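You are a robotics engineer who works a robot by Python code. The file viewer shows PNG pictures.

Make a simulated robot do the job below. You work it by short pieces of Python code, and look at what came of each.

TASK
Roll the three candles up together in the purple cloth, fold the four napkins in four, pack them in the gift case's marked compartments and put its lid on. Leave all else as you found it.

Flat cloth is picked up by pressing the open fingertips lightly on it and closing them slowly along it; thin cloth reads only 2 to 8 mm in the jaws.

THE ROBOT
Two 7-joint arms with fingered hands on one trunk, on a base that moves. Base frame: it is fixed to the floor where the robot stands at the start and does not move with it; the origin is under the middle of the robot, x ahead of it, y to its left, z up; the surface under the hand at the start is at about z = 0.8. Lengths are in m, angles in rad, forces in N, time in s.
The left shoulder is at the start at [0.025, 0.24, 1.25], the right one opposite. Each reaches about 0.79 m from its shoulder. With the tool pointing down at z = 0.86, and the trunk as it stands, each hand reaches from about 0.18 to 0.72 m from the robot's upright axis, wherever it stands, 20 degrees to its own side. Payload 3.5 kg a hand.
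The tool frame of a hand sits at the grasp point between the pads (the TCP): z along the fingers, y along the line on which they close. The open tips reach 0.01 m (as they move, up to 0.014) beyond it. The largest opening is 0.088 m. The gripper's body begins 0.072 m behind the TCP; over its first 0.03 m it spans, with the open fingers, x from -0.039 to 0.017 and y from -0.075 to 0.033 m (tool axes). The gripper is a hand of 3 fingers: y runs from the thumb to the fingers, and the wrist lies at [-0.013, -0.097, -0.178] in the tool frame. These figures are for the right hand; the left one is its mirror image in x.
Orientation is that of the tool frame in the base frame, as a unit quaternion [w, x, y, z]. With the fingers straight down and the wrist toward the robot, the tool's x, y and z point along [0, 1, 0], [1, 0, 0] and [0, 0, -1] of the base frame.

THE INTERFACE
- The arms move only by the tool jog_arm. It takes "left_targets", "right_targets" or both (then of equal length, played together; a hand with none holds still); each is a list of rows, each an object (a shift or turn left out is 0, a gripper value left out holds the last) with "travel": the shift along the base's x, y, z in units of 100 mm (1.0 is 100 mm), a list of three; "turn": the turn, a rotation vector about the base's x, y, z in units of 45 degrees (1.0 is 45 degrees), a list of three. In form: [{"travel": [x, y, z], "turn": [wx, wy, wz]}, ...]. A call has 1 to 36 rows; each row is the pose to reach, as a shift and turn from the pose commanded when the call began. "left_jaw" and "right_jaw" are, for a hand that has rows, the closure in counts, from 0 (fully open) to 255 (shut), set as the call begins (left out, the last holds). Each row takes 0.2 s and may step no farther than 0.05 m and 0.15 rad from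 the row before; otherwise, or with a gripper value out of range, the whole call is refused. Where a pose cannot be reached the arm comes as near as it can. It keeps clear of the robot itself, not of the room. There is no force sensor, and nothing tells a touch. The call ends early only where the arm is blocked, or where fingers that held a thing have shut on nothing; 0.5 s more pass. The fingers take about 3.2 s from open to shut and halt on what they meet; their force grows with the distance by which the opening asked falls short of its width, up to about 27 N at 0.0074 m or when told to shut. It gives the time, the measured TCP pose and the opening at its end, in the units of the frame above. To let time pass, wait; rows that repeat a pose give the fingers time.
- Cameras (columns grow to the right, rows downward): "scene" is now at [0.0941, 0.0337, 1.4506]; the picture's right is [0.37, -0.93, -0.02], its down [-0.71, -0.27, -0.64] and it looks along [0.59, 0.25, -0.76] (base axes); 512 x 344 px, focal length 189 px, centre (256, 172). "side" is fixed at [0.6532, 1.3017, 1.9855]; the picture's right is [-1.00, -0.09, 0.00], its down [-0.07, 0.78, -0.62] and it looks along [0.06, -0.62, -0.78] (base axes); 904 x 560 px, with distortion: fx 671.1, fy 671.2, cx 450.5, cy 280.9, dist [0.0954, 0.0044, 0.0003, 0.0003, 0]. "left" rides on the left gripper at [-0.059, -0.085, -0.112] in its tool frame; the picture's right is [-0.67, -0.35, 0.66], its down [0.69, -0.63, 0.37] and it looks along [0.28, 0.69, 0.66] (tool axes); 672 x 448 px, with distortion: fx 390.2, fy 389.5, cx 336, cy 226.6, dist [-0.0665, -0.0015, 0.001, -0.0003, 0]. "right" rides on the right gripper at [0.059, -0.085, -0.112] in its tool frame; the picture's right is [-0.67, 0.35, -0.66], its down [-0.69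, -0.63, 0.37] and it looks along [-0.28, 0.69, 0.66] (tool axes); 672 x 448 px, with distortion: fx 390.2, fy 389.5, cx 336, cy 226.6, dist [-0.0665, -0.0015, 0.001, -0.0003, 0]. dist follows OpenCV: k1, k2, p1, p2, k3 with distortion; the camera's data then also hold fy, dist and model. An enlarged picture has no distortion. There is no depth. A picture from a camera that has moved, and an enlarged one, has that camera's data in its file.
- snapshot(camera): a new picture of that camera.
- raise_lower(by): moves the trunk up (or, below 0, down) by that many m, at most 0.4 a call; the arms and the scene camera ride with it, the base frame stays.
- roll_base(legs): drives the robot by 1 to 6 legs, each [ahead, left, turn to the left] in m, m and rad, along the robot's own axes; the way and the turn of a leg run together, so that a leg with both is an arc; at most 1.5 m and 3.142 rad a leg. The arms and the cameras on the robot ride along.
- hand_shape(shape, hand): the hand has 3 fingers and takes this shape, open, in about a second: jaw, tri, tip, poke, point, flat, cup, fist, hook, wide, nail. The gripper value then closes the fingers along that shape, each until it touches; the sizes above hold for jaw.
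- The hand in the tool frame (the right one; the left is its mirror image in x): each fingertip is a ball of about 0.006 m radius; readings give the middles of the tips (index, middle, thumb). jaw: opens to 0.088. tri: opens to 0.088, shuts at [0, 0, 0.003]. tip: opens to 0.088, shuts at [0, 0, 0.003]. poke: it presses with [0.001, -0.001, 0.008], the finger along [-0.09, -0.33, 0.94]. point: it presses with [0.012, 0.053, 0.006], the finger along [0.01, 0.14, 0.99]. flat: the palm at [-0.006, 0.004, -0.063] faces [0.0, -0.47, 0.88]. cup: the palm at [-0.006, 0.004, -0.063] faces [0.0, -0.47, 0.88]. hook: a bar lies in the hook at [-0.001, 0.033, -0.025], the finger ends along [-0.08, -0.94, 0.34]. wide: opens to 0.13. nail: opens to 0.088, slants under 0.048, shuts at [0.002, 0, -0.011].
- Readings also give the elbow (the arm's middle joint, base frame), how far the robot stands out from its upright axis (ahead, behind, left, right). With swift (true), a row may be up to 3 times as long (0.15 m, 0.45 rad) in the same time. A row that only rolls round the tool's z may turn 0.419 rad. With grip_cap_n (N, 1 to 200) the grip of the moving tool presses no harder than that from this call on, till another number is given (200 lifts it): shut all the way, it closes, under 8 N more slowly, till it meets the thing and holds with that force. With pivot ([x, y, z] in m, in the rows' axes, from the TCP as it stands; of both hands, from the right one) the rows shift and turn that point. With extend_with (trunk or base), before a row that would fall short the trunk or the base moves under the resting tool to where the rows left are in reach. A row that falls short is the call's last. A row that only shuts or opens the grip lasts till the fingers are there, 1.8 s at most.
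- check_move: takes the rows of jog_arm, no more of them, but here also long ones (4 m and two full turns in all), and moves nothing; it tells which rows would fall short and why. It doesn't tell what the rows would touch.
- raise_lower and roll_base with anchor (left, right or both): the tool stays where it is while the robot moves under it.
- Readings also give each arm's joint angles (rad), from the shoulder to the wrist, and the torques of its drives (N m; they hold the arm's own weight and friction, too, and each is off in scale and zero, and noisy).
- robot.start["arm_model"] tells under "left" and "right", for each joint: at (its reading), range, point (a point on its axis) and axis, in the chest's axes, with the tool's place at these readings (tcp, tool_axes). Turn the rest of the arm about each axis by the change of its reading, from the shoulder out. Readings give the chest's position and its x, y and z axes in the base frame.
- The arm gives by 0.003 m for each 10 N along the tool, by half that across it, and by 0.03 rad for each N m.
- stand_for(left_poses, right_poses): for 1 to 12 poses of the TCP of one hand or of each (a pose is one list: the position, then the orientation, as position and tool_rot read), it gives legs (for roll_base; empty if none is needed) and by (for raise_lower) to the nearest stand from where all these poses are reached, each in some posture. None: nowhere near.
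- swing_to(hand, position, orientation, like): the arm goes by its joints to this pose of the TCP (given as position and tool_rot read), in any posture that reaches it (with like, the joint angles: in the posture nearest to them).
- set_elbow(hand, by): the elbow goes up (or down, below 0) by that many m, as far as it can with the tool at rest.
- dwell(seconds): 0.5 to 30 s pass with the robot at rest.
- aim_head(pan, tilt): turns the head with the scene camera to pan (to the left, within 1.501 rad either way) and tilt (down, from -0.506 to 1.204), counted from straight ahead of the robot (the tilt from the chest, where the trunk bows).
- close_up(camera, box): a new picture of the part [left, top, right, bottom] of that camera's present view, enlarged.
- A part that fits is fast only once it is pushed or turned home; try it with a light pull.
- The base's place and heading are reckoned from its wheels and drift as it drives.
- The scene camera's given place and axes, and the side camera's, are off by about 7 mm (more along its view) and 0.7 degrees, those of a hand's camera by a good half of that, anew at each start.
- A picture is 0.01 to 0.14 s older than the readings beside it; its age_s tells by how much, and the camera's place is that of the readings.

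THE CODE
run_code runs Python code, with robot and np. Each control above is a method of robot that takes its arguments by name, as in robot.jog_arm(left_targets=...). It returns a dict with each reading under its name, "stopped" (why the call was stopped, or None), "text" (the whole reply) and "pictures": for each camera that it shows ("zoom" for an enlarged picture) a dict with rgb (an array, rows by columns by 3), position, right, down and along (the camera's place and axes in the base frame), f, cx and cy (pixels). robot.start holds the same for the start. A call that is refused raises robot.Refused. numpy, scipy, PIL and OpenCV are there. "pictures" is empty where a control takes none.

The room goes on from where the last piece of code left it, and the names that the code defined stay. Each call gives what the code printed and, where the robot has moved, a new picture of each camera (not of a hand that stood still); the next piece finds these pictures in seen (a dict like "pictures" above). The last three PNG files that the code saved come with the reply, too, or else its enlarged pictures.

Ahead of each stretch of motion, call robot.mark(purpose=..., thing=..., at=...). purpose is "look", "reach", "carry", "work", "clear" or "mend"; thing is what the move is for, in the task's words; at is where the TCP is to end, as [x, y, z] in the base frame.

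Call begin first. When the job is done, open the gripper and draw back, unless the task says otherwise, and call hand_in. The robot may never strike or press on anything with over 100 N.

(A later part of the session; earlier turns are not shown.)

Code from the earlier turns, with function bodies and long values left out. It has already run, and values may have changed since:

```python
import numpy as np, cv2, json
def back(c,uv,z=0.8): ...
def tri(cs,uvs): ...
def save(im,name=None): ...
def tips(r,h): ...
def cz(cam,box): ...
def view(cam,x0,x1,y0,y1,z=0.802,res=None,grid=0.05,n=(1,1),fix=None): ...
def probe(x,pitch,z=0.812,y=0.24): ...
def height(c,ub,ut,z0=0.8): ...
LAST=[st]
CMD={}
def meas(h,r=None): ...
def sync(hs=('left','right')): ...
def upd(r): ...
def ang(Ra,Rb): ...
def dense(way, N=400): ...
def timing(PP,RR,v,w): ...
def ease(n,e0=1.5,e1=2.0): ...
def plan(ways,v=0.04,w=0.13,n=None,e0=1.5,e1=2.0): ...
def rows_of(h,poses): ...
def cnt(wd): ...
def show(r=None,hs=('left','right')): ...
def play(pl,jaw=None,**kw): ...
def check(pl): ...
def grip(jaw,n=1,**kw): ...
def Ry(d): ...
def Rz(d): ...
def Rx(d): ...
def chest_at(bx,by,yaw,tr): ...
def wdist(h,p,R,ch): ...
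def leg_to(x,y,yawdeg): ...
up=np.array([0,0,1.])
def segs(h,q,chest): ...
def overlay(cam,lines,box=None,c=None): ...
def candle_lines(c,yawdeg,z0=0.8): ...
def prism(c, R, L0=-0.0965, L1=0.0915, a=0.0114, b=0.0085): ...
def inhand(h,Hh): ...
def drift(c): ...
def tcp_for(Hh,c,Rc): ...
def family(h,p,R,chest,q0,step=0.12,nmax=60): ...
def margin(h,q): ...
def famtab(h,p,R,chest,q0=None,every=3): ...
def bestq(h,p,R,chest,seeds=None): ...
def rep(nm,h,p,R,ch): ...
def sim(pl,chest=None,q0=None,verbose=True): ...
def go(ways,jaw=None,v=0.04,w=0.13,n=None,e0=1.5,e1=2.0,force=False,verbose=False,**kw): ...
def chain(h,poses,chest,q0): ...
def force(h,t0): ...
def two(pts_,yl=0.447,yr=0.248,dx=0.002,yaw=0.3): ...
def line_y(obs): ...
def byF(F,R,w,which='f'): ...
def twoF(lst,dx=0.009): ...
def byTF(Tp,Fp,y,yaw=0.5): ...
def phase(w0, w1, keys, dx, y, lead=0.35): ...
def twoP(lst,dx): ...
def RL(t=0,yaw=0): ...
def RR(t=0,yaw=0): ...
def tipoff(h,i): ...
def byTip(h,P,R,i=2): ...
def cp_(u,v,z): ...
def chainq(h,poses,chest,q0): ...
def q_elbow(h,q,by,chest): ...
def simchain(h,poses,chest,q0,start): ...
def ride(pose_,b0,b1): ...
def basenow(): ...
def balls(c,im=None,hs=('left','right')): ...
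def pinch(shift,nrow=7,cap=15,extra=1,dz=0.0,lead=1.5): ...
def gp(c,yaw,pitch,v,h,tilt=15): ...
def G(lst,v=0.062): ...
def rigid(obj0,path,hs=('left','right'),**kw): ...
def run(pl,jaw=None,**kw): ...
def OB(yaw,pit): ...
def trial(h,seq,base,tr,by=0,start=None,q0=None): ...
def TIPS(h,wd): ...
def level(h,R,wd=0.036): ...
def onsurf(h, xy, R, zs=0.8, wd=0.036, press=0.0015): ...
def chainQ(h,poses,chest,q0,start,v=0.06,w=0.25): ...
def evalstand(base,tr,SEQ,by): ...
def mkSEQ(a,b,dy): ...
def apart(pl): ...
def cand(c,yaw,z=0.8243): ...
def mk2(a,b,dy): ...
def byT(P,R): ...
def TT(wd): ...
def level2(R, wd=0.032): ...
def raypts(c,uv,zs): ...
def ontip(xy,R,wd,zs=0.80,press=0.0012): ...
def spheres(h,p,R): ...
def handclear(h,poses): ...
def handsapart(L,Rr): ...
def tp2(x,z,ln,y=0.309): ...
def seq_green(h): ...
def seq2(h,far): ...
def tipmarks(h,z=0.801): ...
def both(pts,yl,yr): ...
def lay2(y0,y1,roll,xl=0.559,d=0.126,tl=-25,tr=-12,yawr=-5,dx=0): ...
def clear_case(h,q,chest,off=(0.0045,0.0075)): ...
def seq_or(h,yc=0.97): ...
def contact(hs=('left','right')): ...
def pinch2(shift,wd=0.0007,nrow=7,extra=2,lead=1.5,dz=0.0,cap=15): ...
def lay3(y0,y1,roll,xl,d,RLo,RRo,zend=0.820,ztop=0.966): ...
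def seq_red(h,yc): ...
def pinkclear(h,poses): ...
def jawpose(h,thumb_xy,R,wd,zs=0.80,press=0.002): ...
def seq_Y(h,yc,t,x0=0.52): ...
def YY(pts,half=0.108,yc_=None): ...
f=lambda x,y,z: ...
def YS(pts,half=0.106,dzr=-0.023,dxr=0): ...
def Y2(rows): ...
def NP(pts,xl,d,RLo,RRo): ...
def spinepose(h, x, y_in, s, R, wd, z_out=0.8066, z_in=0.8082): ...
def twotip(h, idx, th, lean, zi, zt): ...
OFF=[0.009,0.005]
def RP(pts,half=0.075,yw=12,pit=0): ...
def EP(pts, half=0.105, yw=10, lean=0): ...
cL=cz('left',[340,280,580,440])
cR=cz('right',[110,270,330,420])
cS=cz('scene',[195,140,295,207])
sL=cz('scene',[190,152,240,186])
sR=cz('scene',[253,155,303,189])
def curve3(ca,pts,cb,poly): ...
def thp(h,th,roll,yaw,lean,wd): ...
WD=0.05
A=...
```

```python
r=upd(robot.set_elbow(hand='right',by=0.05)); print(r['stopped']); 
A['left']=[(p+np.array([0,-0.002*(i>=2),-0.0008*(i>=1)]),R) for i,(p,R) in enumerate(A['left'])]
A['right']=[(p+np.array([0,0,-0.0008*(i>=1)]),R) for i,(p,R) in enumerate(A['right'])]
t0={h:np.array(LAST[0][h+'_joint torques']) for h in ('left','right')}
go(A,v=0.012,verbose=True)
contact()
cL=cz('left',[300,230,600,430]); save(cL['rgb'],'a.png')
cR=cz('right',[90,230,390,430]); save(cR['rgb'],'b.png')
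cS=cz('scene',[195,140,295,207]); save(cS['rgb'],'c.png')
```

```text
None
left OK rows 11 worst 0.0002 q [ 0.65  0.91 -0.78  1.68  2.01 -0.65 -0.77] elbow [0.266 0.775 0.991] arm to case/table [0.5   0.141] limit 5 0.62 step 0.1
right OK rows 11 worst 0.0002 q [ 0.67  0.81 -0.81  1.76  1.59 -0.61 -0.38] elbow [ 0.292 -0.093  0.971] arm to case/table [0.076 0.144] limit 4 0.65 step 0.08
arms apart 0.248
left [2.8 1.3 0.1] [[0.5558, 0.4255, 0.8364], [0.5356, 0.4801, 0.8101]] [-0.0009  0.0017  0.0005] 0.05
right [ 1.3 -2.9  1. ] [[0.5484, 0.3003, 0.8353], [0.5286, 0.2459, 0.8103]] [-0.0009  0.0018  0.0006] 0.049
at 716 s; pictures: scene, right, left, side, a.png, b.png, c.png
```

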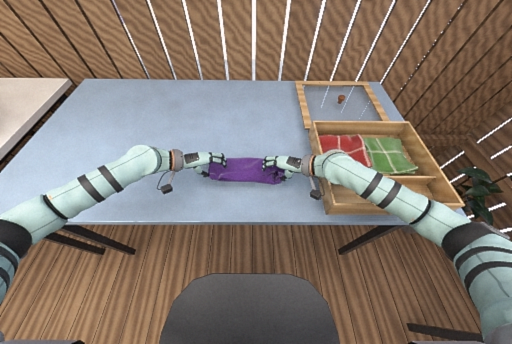

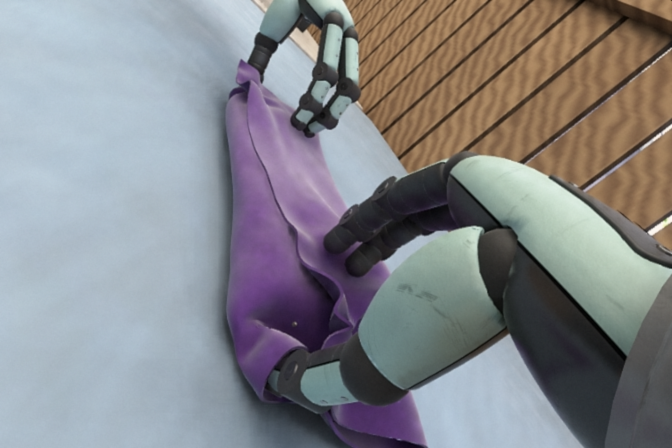

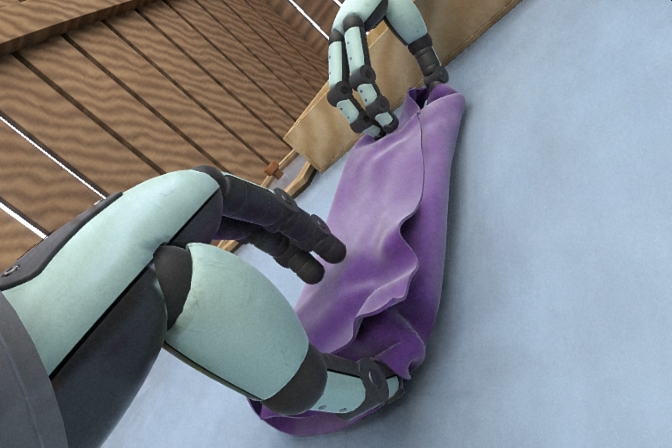

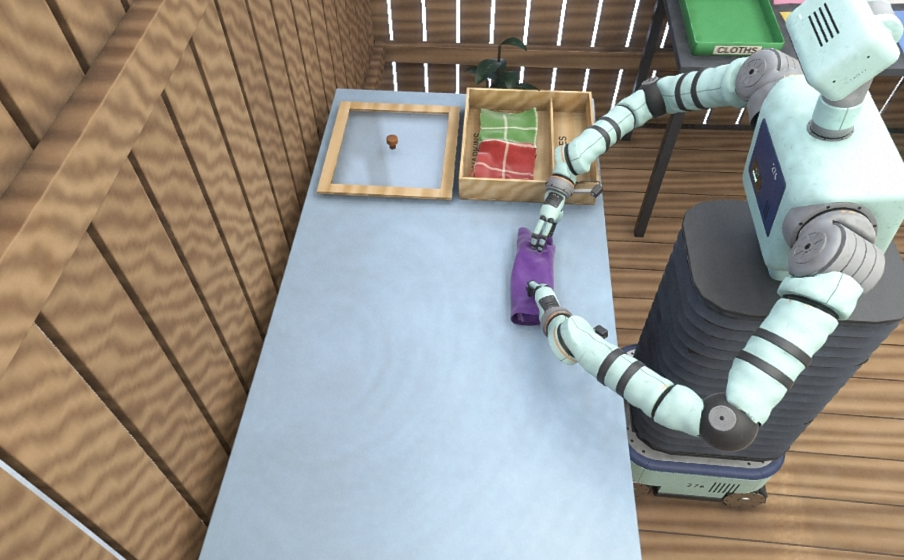

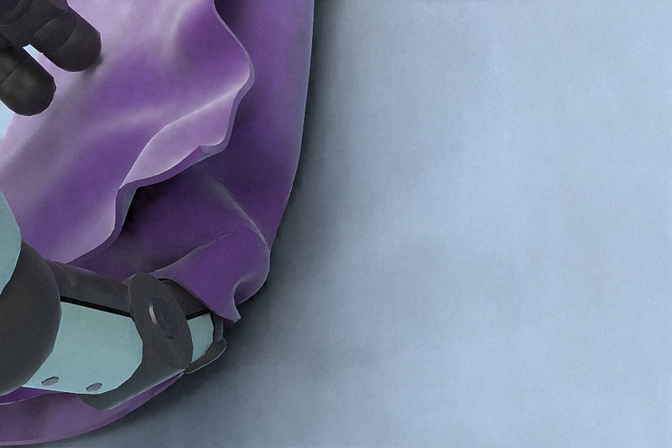

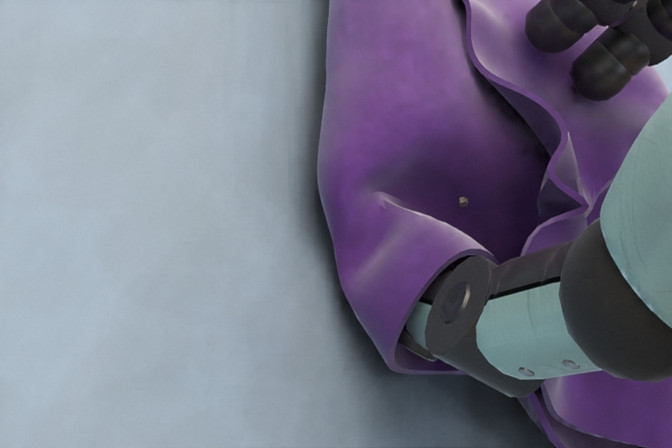

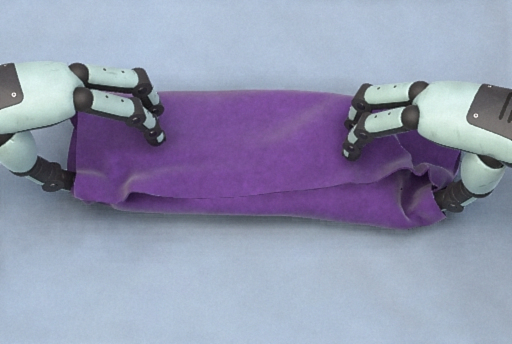

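```python
save(cz('left',[330,310,450,420])['rgb'],'a.png')
save(cz('scene',[193,158,233,188])['rgb'],'b.png')
save(cz('scene',[262,160,302,190])['rgb'],'c.png')
```

```text
at 716 s; pictures: a.png, b.png, c.png
```

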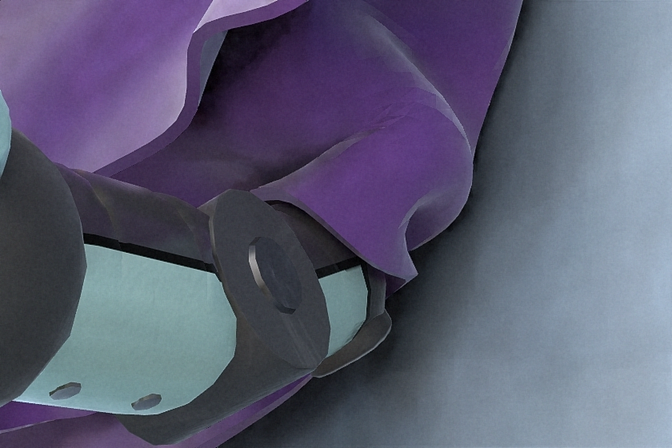

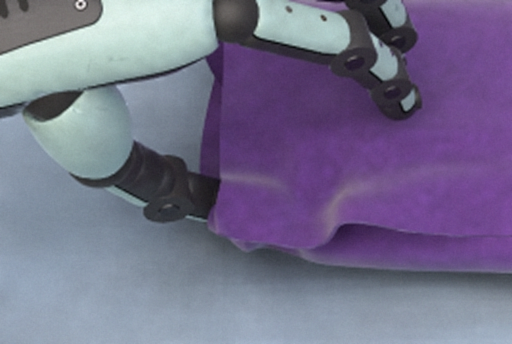

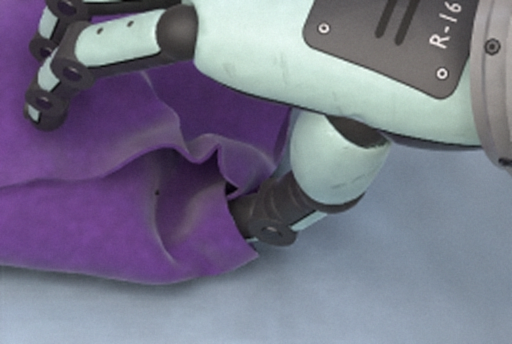

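```python
sR=cz('scene',[262,160,302,190])
print(tri([cR,sR],[(463,201),(157,193)]))
print('outer corner R',tri([cR,sR],[(585,208),(218,145)]),'inner edge R',tri([cR,sR],[(485,250),(224,190)]))
for h in ('left','right'): print(tips(LAST[0],h).round(4).tolist(),np.array(LAST[0][h+'_fingertips']).tolist())
```

```text
(array([0.5369, 0.2666, 0.8125]), [0.0003617843155606317, 0.00036178431556079416])
outer corner R (array([0.5391, 0.2515, 0.8351]), [0.00032217644551620203, 0.00032217644551626345]) inner edge R (array([0.5312, 0.2493, 0.8214]), [0.0019302833524893752, 0.001930283352489371])
[[0.5558, 0.4255, 0.8364], [0.5673, 0.4318, 0.8361], [0.5356, 0.4801, 0.8101]] [[-0.0045, 0.0315, 0.004], [0.0085, 0.0306, 0.0034], [-0.0001, -0.0322, 0.0015]]
[[0.5484, 0.3003, 0.8353], [0.5623, 0.2943, 0.8356], [0.5286, 0.2459, 0.8103]] [[0.0051, 0.0311, 0.0037], [-0.01, 0.0316, 0.0031], [0.0001, -0.0318, 0.0019]]
at 716 s; pictures: 1586_zoom.png
```

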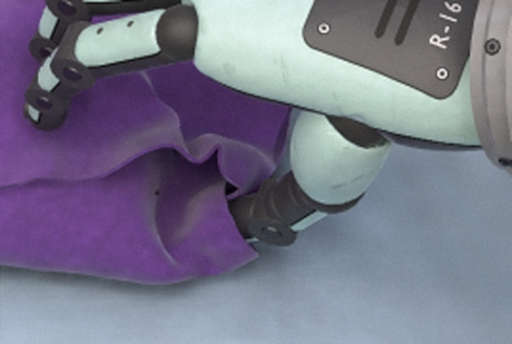

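```python
B={'left':[thp('left',(0.540,0.480,0.821),18,22,2,0.040),thp('left',(0.547,0.477,0.832),8,18,1,0.028),thp('left',(0.551,0.471,0.834),2,15,0,0.02)],
   'right':[thp('right',(0.536,0.254,0.820),18,22,2,0.040),thp('right',(0.545,0.261,0.831),8,18,1,0.028),thp('right',(0.551,0.267,0.834),2,15,0,0.02)]}
for h in B: print(h,[(TIPS(h,w_)@R.T+p).round(3).tolist() for (p,R),w_ in zip(B[h],(0.04,0.028,0.02))])
pl=plan(B,v=1,w=1,n=7,e0=0.01,e1=1.0)
robot.mark(purpose='work',thing='roll of candles',at=B['left'][-1][0].tolist())
run(pl,{'left':0.02,'right':0.02},grip_cap_n=6)
contact()
cL=cz('left',[280,200,580,400]); save(cL['rgb'],'a.png')
cR=cz('right',[100,200,400,400]); save(cR['rgb'],'b.png')
cS=cz('scene',[195,140,295,207]); save(cS['rgb'],'c.png')
```

```text
left [[[0.554, 0.433, 0.837], [0.567, 0.437, 0.837], [0.54, 0.48, 0.821]], [[0.555, 0.438, 0.838], [0.568, 0.441, 0.837], [0.547, 0.477, 0.832]], [[0.555, 0.439, 0.835], [0.568, 0.442, 0.835], [0.551, 0.471, 0.834]]]
right [[[0.55, 0.301, 0.836], [0.563, 0.297, 0.836], [0.536, 0.254, 0.82]], [[0.553, 0.3, 0.837], [0.566, 0.297, 0.836], [0.545, 0.261, 0.831]], [[0.555, 0.299, 0.835], [0.568, 0.296, 0.835], [0.551, 0.267, 0.834]]]
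left OK rows 7 worst 0.0 q [ 1.04  0.94 -1.08  1.64  1.89 -0.97 -0.36] elbow [0.337 0.755 1.062] arm to case/table [0.465 0.156] limit 4 0.83 step 0.09
right OK rows 7 worst 0.0 q [ 1.03  0.75 -1.01  1.64  1.65 -1.06 -0.08] elbow [ 0.369 -0.05   1.03 ] arm to case/table [0.09  0.158] limit 4 0.76 step 0.07
arms apart 0.178
left [-3.7  4.7  3.1] [[0.5542, 0.4409, 0.8355], [0.5499, 0.4739, 0.8353]] [-0.0005  0.0023  0.0002] 0.0216
right [-1.8 -4.4  1.1] [[0.5532, 0.2975, 0.8361], [0.5512, 0.2735, 0.8369]] [-0.0004  0.0025  0.0004] 0.0173
at 718 s; pictures: scene, right, left, side, a.png, b.png, c.png
```

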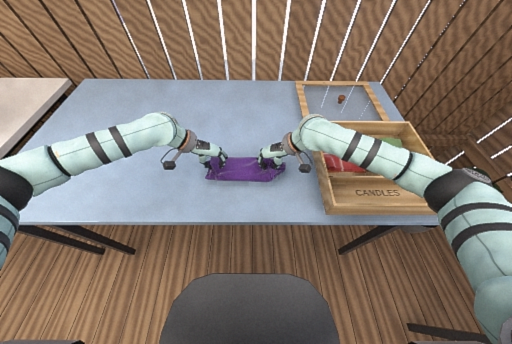

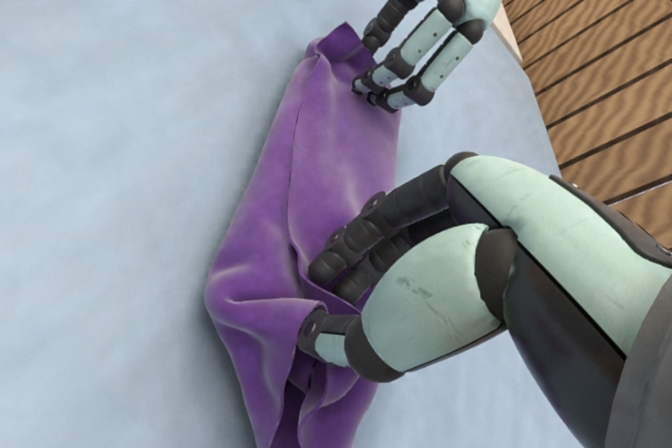

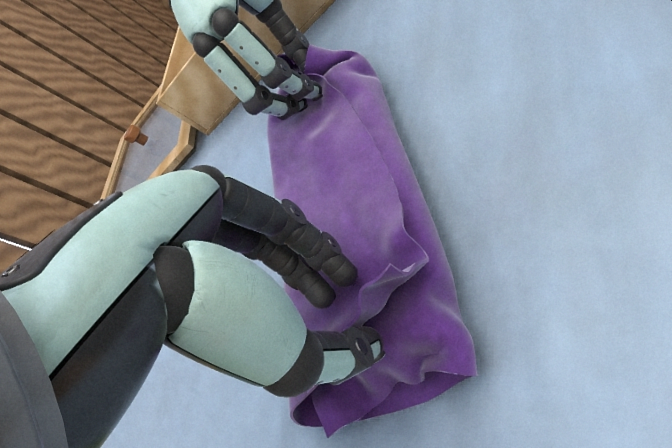

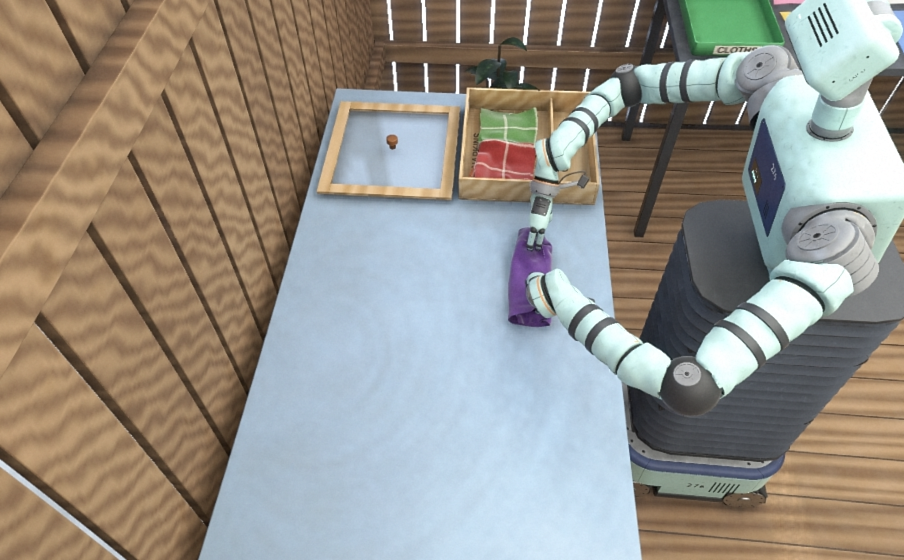

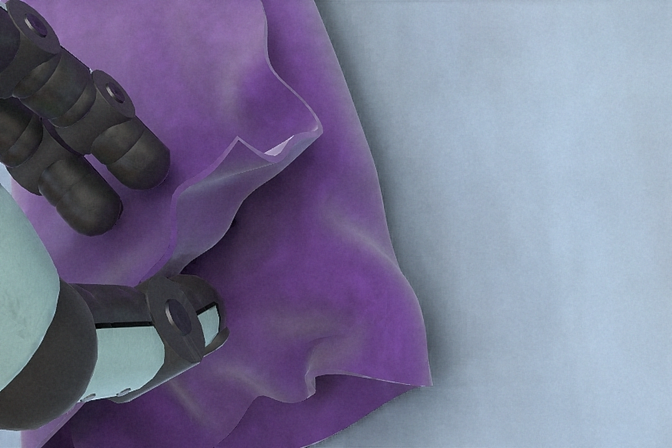

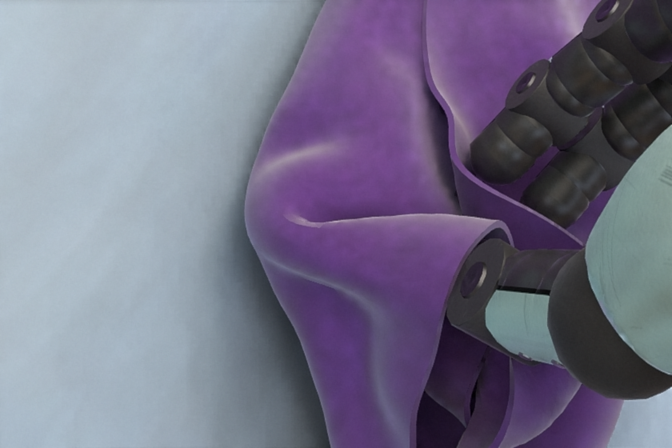

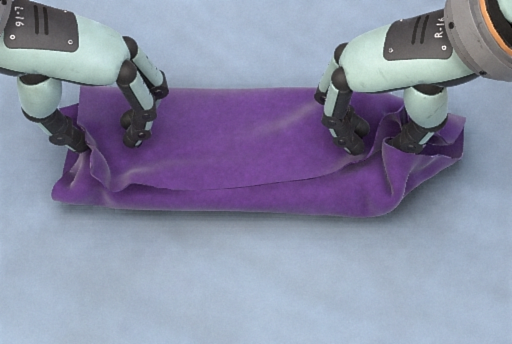

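```python
sR=cz('scene',[250,150,295,185]); save(sR['rgb'],'a.png')
dR=drift(cz('side',[508,222,562,262])); save(dR['rgb'],'b.png')
oR=cz('left',[250,30,390,130]); save(oR['rgb'],'c.png')
```

```text
at 718 s; pictures: a.png, b.png, c.png
```

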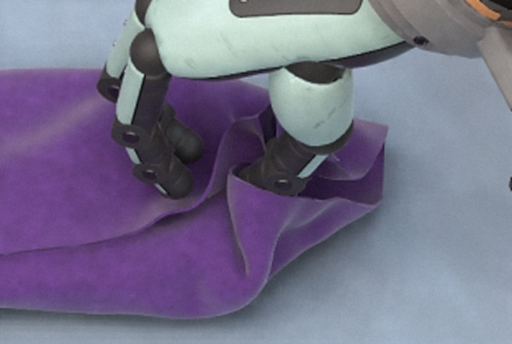

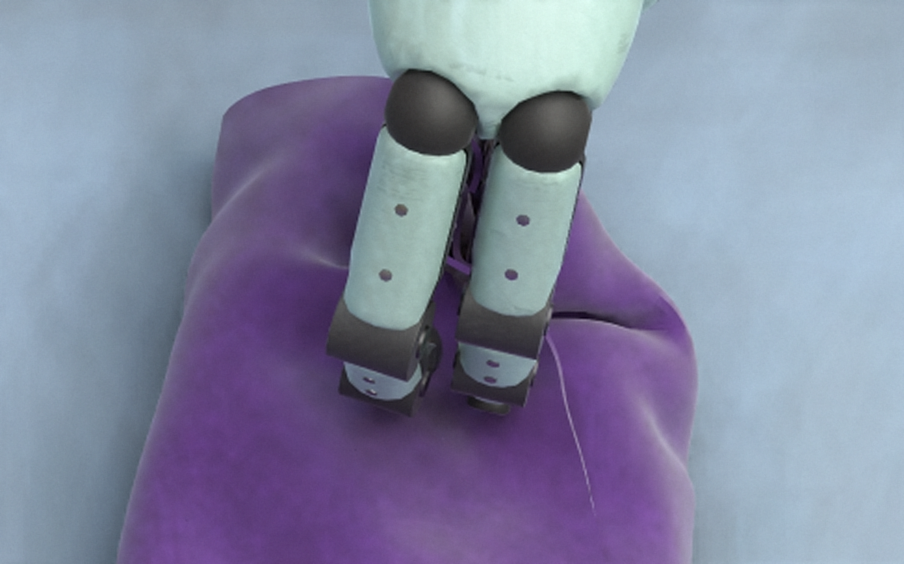

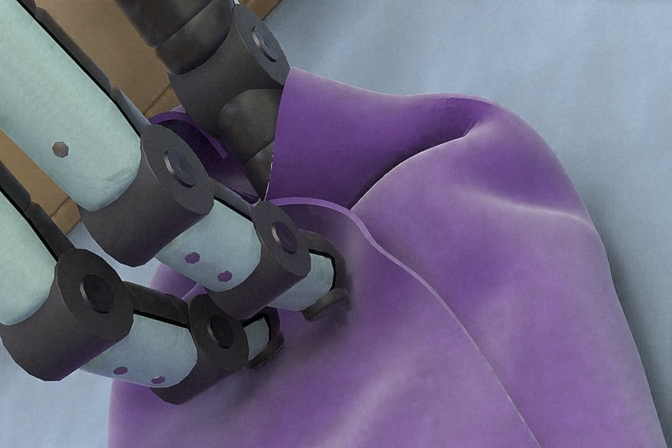

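```python
print('kink',back(cL,(400,275),0.82),back(cL,(400,275),0.81))
def thp2(h,th,zi,yaw,wd):
    s=1 if h=='left' else -1
    best=min(np.arange(-25,25,0.1),key=lambda r:abs((lambda p,R:(p+R@TIPS(h,wd)[0])[2])(*thp(h,th,r,yaw,0,wd))-zi))
    return thp(h,th,best,yaw,0,wd)
ey=np.array([0.0005,-0.0023,0])
C1={'left':[thp2('left',np.array([0.549,0.4745,0.8305])+ey,0.8305,12,0.035)],'right':[thp2('right',np.array([0.551,0.272,0.834])+ey,0.8305,32,0.021)]}
for h,w_ in (('left',0.035),('right',0.021)):
    p,R=C1[h][0]; print((TIPS(h,w_)@R.T+p).round(4).tolist())
    C1[h]=[(p+up*0.004,R),(p,R)]
t0={h:np.array(LAST[0][h+'_joint torques']) for h in ('left','right')}
pl=plan(C1,v=1,w=1,n=5,e0=0.01,e1=1.5)
run(pl,{'left':0.035,'right':0.021})
contact()
cL=cz('left',[280,200,580,400]); save(cL['rgb'],'a.png')
cR=cz('right',[100,200,400,400]); save(cR['rgb'],'b.png')
cS=cz('scene',[195,140,295,207]); save(cS['rgb'],'c.png')
```

```text
kink [[0.5181 0.4765 0.82  ]] [[0.5218 0.4724 0.81  ]]
[[0.5545, 0.4255, 0.8305], [0.5682, 0.4274, 0.8302], [0.5495, 0.4722, 0.8305]]
[[0.5647, 0.2998, 0.8305], [0.5769, 0.2933, 0.8301], [0.5515, 0.2697, 0.834]]
left OK rows 5 worst 0.0002 q [ 1.06  0.91 -1.09  1.62  1.9  -1.03 -0.37] elbow [0.345 0.745 1.06 ] arm to case/table [0.454 0.212] limit 4 0.87 step 0.02
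right OK rows 5 worst 0.0001 q [ 1.12  0.72 -1.1   1.67  1.43 -1.17  0.46] elbow [ 0.385 -0.035  1.044] arm to case/table [0.153 0.216] limit 4 0.84 step 0.13
arms apart 0.158
left [ 2.3 -2.  -2.2] [[0.553, 0.4281, 0.8311], [0.5491, 0.4746, 0.8318]] [-0.0007  0.0023 -0.0001] 0.0353
right [-2.8 -2.7  1.9] [[0.5641, 0.3026, 0.8299], [0.5512, 0.2716, 0.8356]] [-0.0004  0.0025  0.0004] 0.0194
at 719 s; pictures: scene, right, left, side, a.png, b.png, c.png
```

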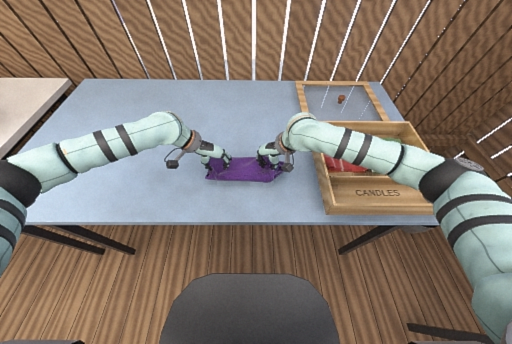

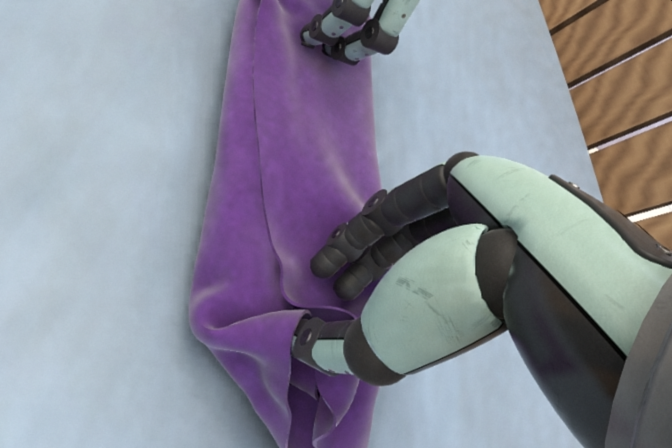

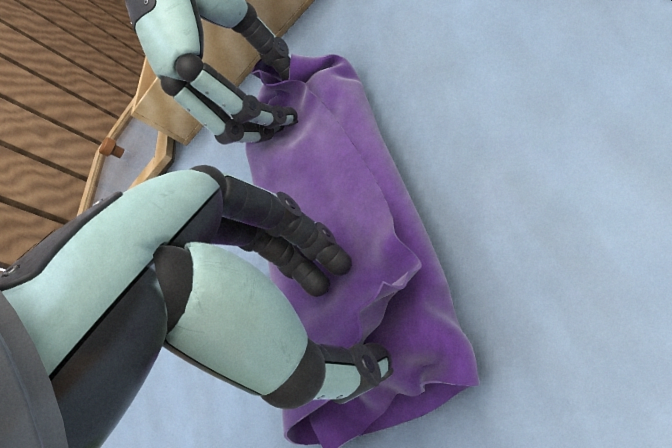

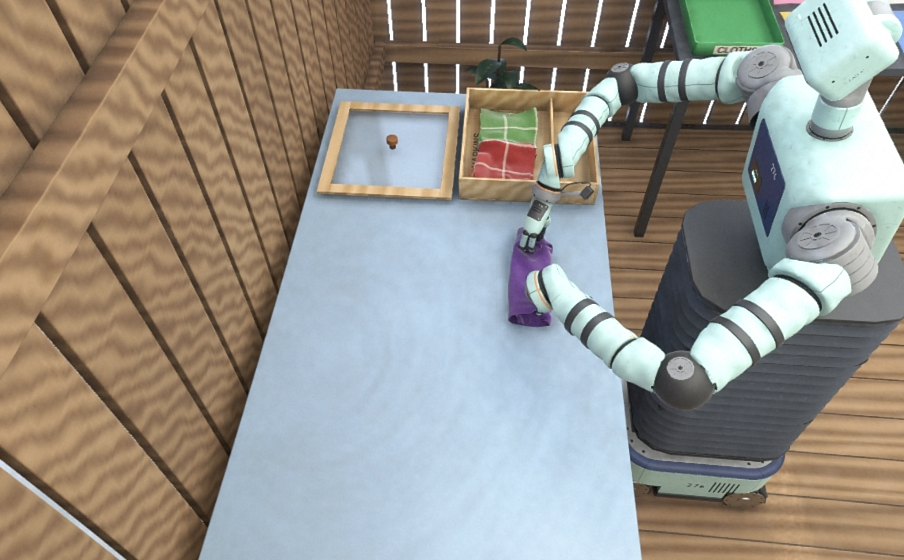

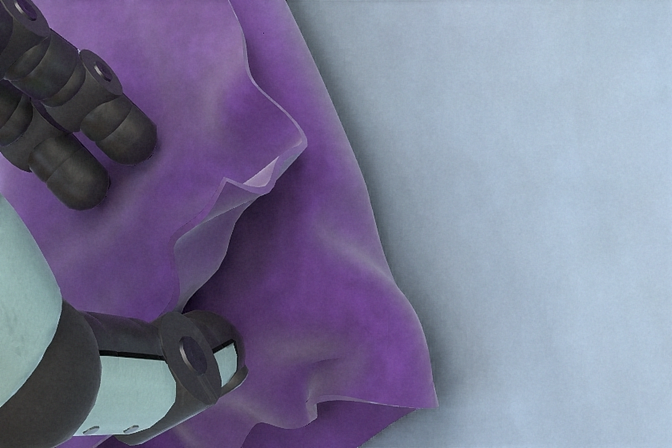

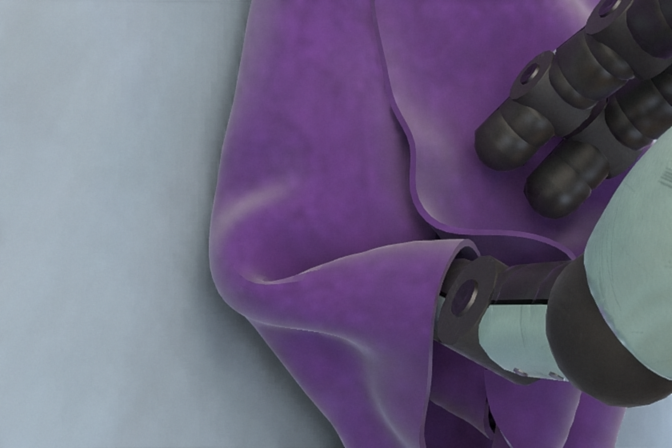

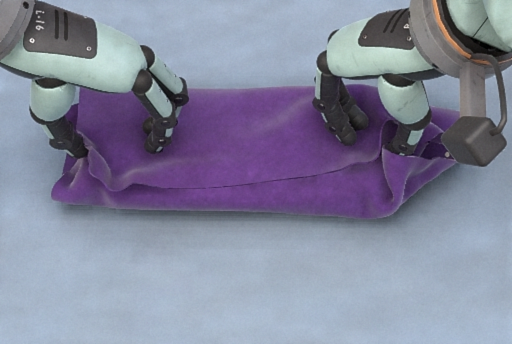

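```python
run({'left':[(CMD['left'][0]-up*0.0022,CMD['left'][1])],'right':[(CMD['right'][0]-up*0.0015,CMD['right'][1])]})
contact()
```

```text
left OK rows 1 worst 0.0001 q [ 1.06  0.9  -1.09  1.62  1.89 -1.03 -0.37] elbow [0.345 0.745 1.059] arm to case/table [0.453 0.209] limit 4 0.9 step 0.02
right OK rows 1 worst 0.0001 q [ 1.12  0.72 -1.1   1.67  1.43 -1.17  0.46] elbow [ 0.385 -0.035  1.043] arm to case/table [0.161 0.221] limit 4 0.84 step 0.01
arms apart 0.158
left [ 0.8 -2.1  0.4] [[0.5529, 0.4278, 0.8298], [0.549, 0.4743, 0.8305]] [-0.0008  0.002   0.0008] 0.0353
right [-2.2 -2.3  3.7] [[0.5641, 0.3026, 0.8309], [0.5513, 0.2719, 0.8349]] [-0.0004  0.0028  0.0012] 0.0198
at 720 s; pictures: scene, side
```

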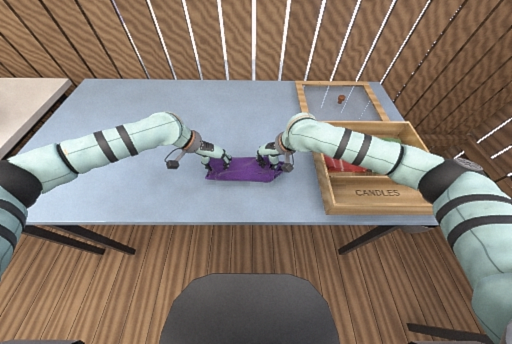

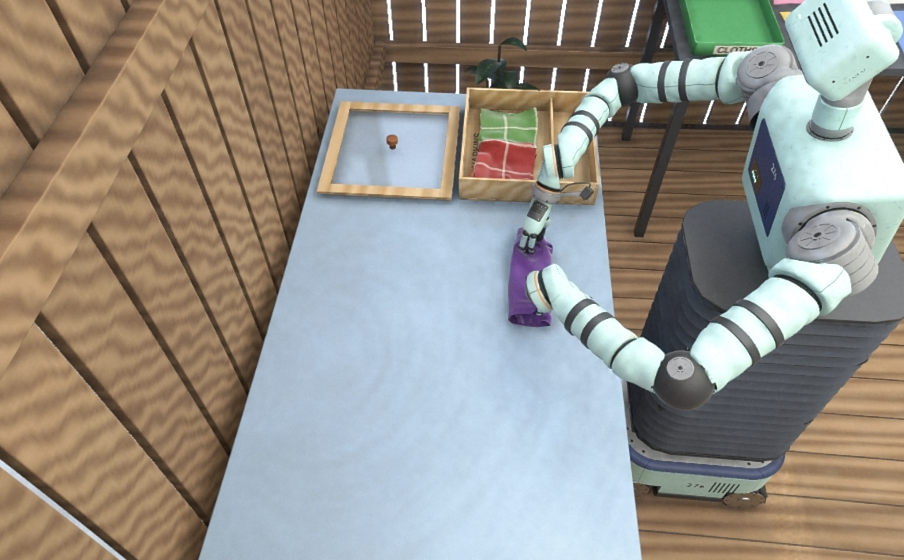

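```python
pL,RLq=CMD['left']
C2={'left':[(pL+np.array([-0.008,-0.0165,0]),RLq)],'right':[thp2('right',np.array([0.542,0.284,0.8312])+ey,0.829,12,0.0)]}
pl=plan(C2,v=1,w=1,n=6,e0=0.01,e1=0.01)
for h in pl: pl[h]+= [(pl[h][-1][0]+up*0.0007*k,pl[h][-1][1]) for k in (0,1,2)]
run(pl,{'left':0.0,'right':0.0},grip_cap_n=12)
contact()
for h in ('left','right'): print(LAST[0][h+'_fingertips'])
cL=cz('left',[280,200,580,400]); save(cL['rgb'],'a.png')
cR=cz('right',[100,200,400,400]); save(cR['rgb'],'b.png')
cS=cz('scene',[195,140,295,207]); save(cS['rgb'],'c.png')
```

```text
left OK rows 9 worst 0.0001 q [ 1.07  0.89 -1.11  1.65  1.84 -1.01 -0.3 ] elbow [0.348 0.74  1.058] arm to case/table [0.437 0.209] limit 4 0.86 step 0.02
right OK rows 9 worst 0.0 q [ 1.17  0.68 -1.13  1.6   1.69 -1.27  0.08] elbow [ 0.395 -0.02   1.052] arm to case/table [0.162 0.222] limit 4 0.86 step 0.08
arms apart 0.13
left [ 0.3 -1.7  1.4] [[0.5395, 0.4275, 0.8307], [0.5442, 0.4426, 0.8303]] [-0.0005  0.0016  0.0014] 0.0
right [-2.8 -2.8  2.8] [[0.5343, 0.2902, 0.833], [0.542, 0.2829, 0.8329]] [-0.0005  0.002   0.0006] 0.0
[[-0.0076, 0.0051, 0.0036], [0.0092, 0.0031, 0.0052], [0.0001, -0.0087, 0.0039]]
[[0.0089, -0.0014, 0.0025], [-0.0083, 0.0019, 0.004], [-0.0001, -0.0069, 0.0036]]
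at 722 s; pictures: scene, right, left, side, a.png, b.png, c.png
```

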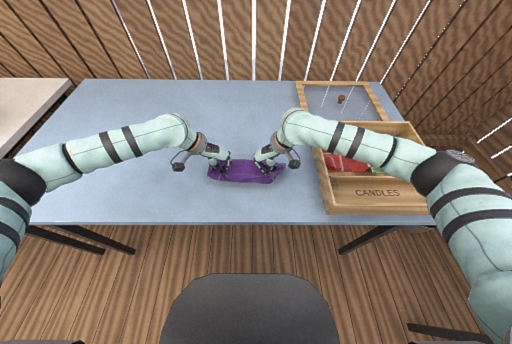

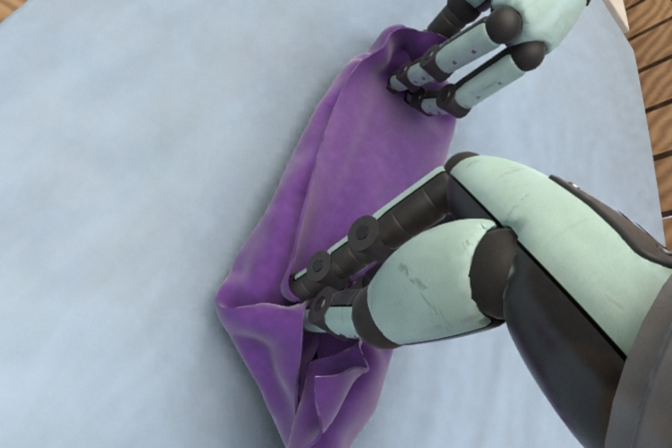

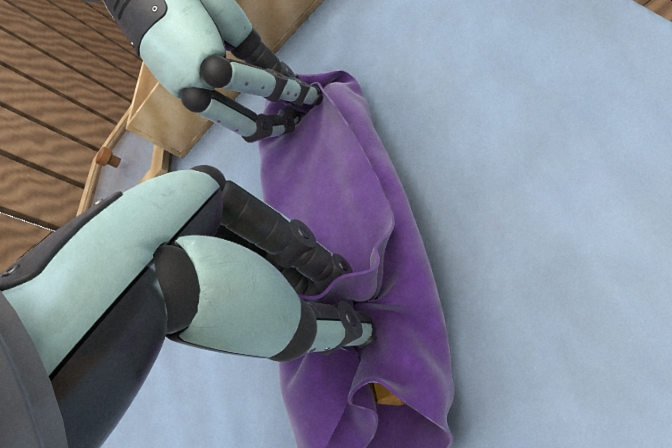

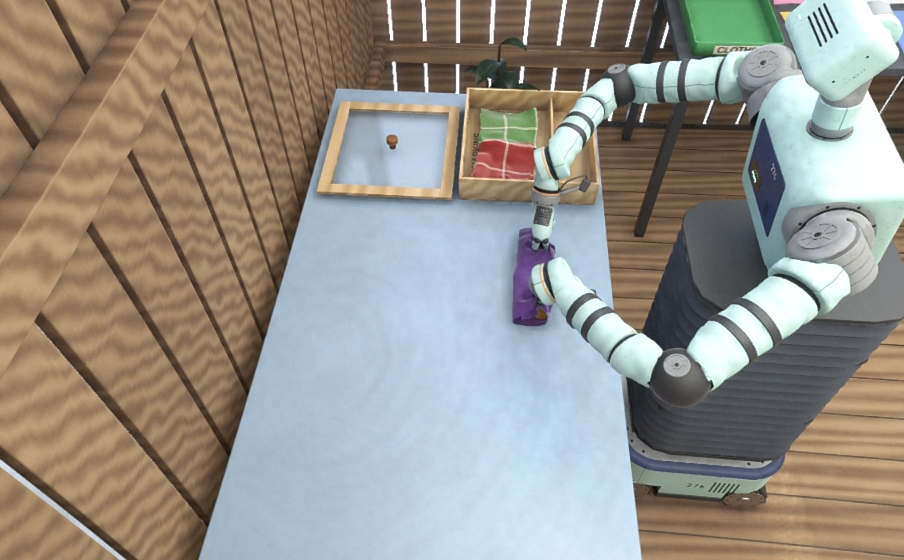

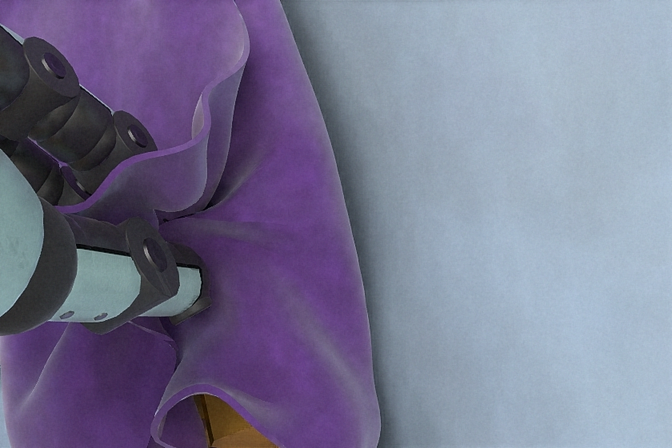

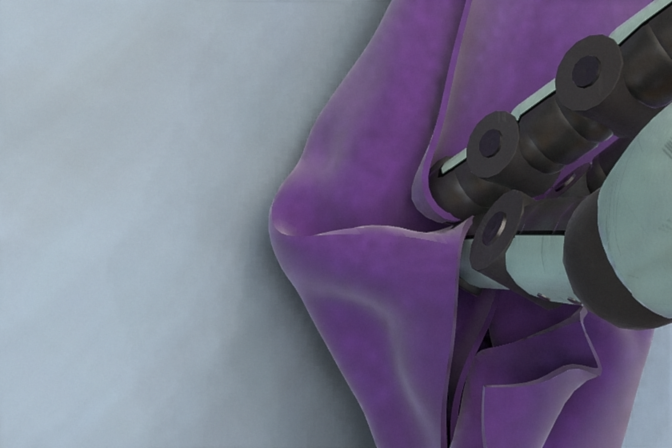

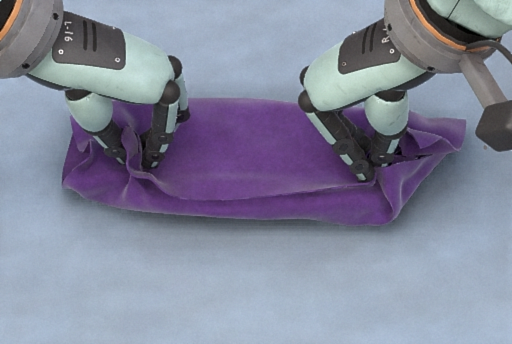

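```python
robot.mark(purpose='carry',thing='roll of candles',at=(CMD['left'][0]+up*0.025).tolist())
go({h:[(CMD[h][0]+np.array([0.008,0,0.025]),CMD[h][1])] for h in ('left','right')},v=0.008)
contact()
for h in ('left','right'): print(LAST[0][h+'_fingertips'])
cS=cz('scene',[195,140,295,207]); save(cS['rgb'],'c.png')
```

```text
left [-1.2  0.6 -1. ] [[0.5493, 0.4312, 0.8544], [0.5527, 0.4431, 0.8532]] [-0.0005  0.0024 -0.0001] 0.0
right [-3.  -2.   1.1] [[0.5431, 0.2907, 0.8582], [0.5519, 0.2842, 0.8586]] [0.0003 0.0025 0.0008] 0.0
[[-0.0053, 0.0026, 0.0034], [0.0087, 0.0024, 0.0044], [0.0005, -0.0083, 0.0045]]
[[0.0089, -0.0014, 0.0025], [-0.0114, 0.0016, 0.0054], [-0.001, -0.006, 0.003]]
at 724 s; pictures: scene, right, left, side, c.png
```

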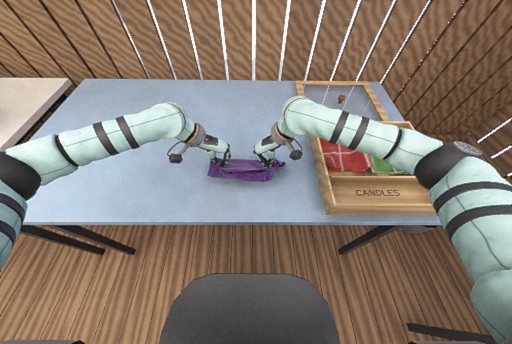

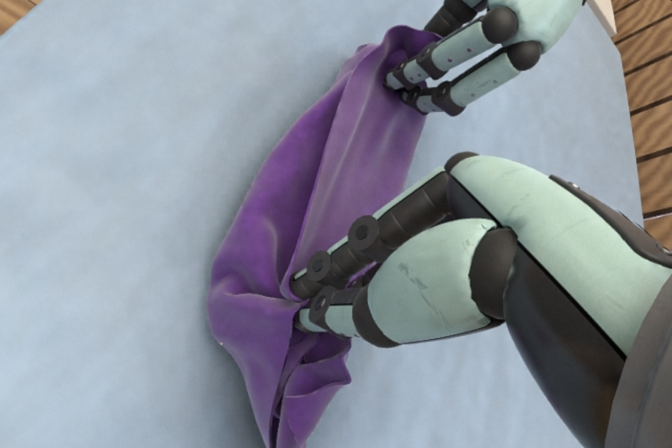

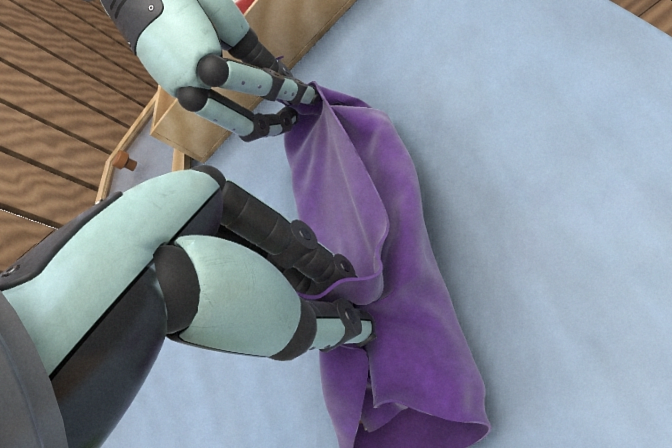

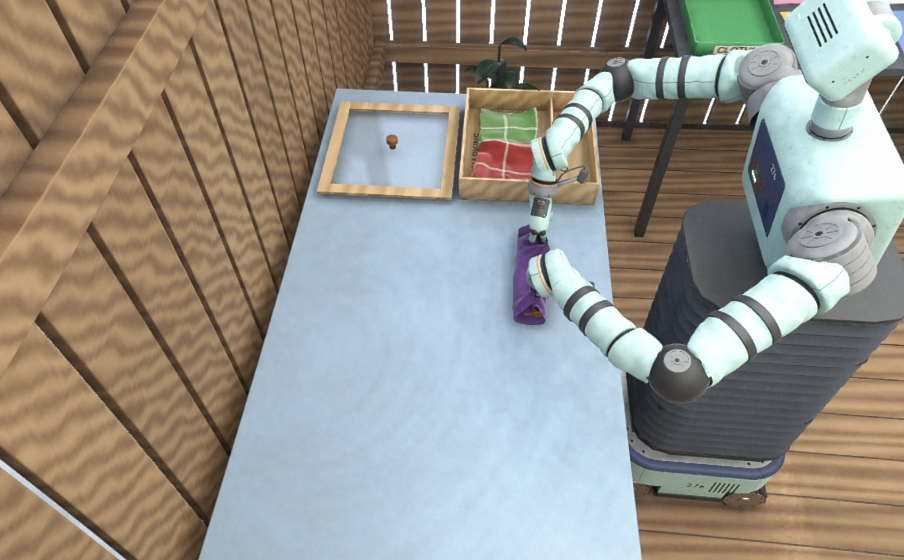

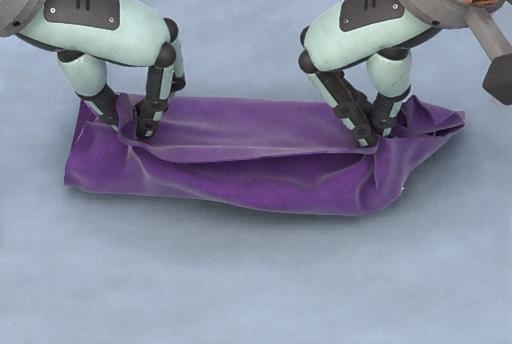

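```python
save(cz('right',[240,250,390,350])['rgb'],'a.png')
save(cz('left',[300,260,450,360])['rgb'],'b.png')
save(cz('left',[270,55,375,125])['rgb'],'c.png')
```

```text
at 725 s; pictures: a.png, b.png, c.png
```

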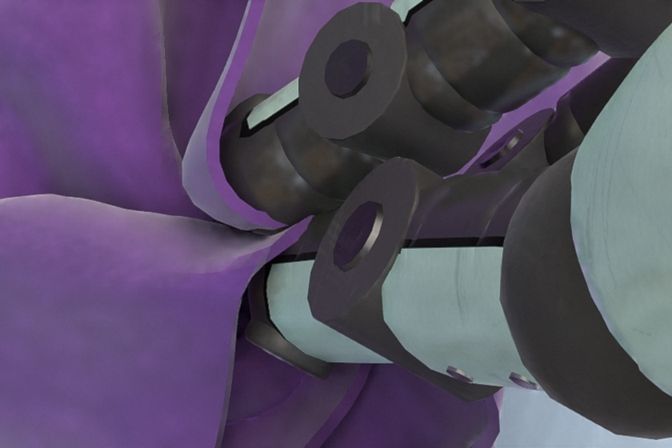

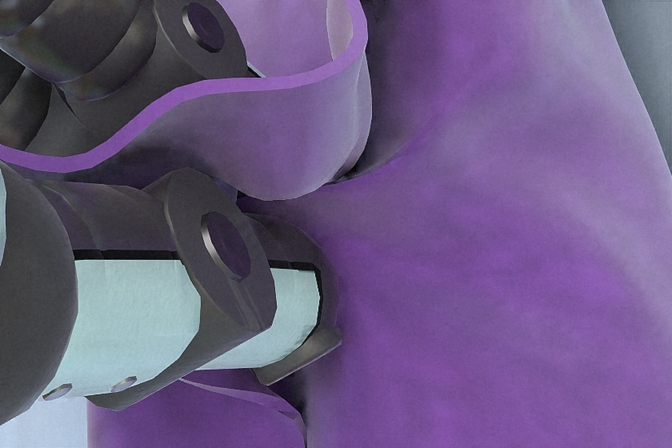

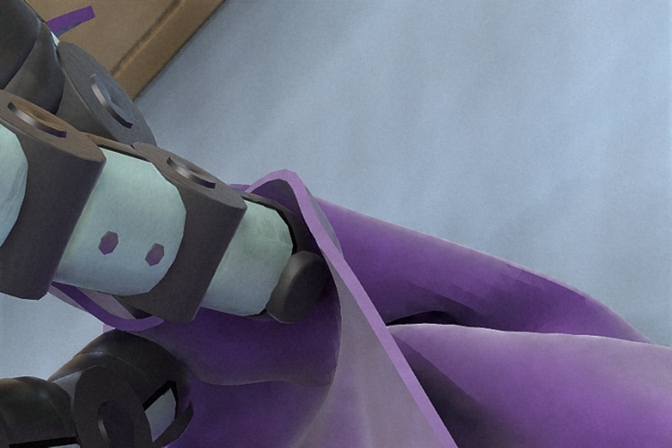

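```python
robot.mark(purpose='mend',thing='roll of candles',at=[0.55,0.30,0.84])
go({h:[(CMD[h][0]+np.array([-0.003,0,-0.021]),CMD[h][1])] for h in ('left','right')},v=0.01)
D1={'right':[thp2('right',np.array([0.546,0.274,0.839])+ey,0.838,14,0.012),thp2('right',np.array([0.545,0.262,0.850])+ey,0.843,18,0.04)]}
pl=plan(D1,v=1,w=1,n=8,e0=0.01,e1=1.0)
run(pl,{'right':0.04})
print(tips(LAST[0],'right').round(4))
cR=cz('right',[100,200,400,400]); save(cR['rgb'],'b.png')
cS=cz('scene',[240,145,300,195]); save(cS['rgb'],'c.png')
oR=cz('left',[240,30,420,150]); save(oR['rgb'],'a.png')
```

```text
right OK rows 8 worst 0.0002 q [ 1.16  0.72 -1.09  1.64  1.65 -1.23  0.17] elbow [ 0.392 -0.031  1.055] arm to case/table [0.161 0.224] limit 4 0.86 step 0.05
[[0.5571 0.3117 0.8419]
 [0.5711 0.3083 0.8435]
 [0.5449 0.261  0.851 ]]
at 728 s; pictures: scene, right, left, side, b.png, c.png, a.png
```

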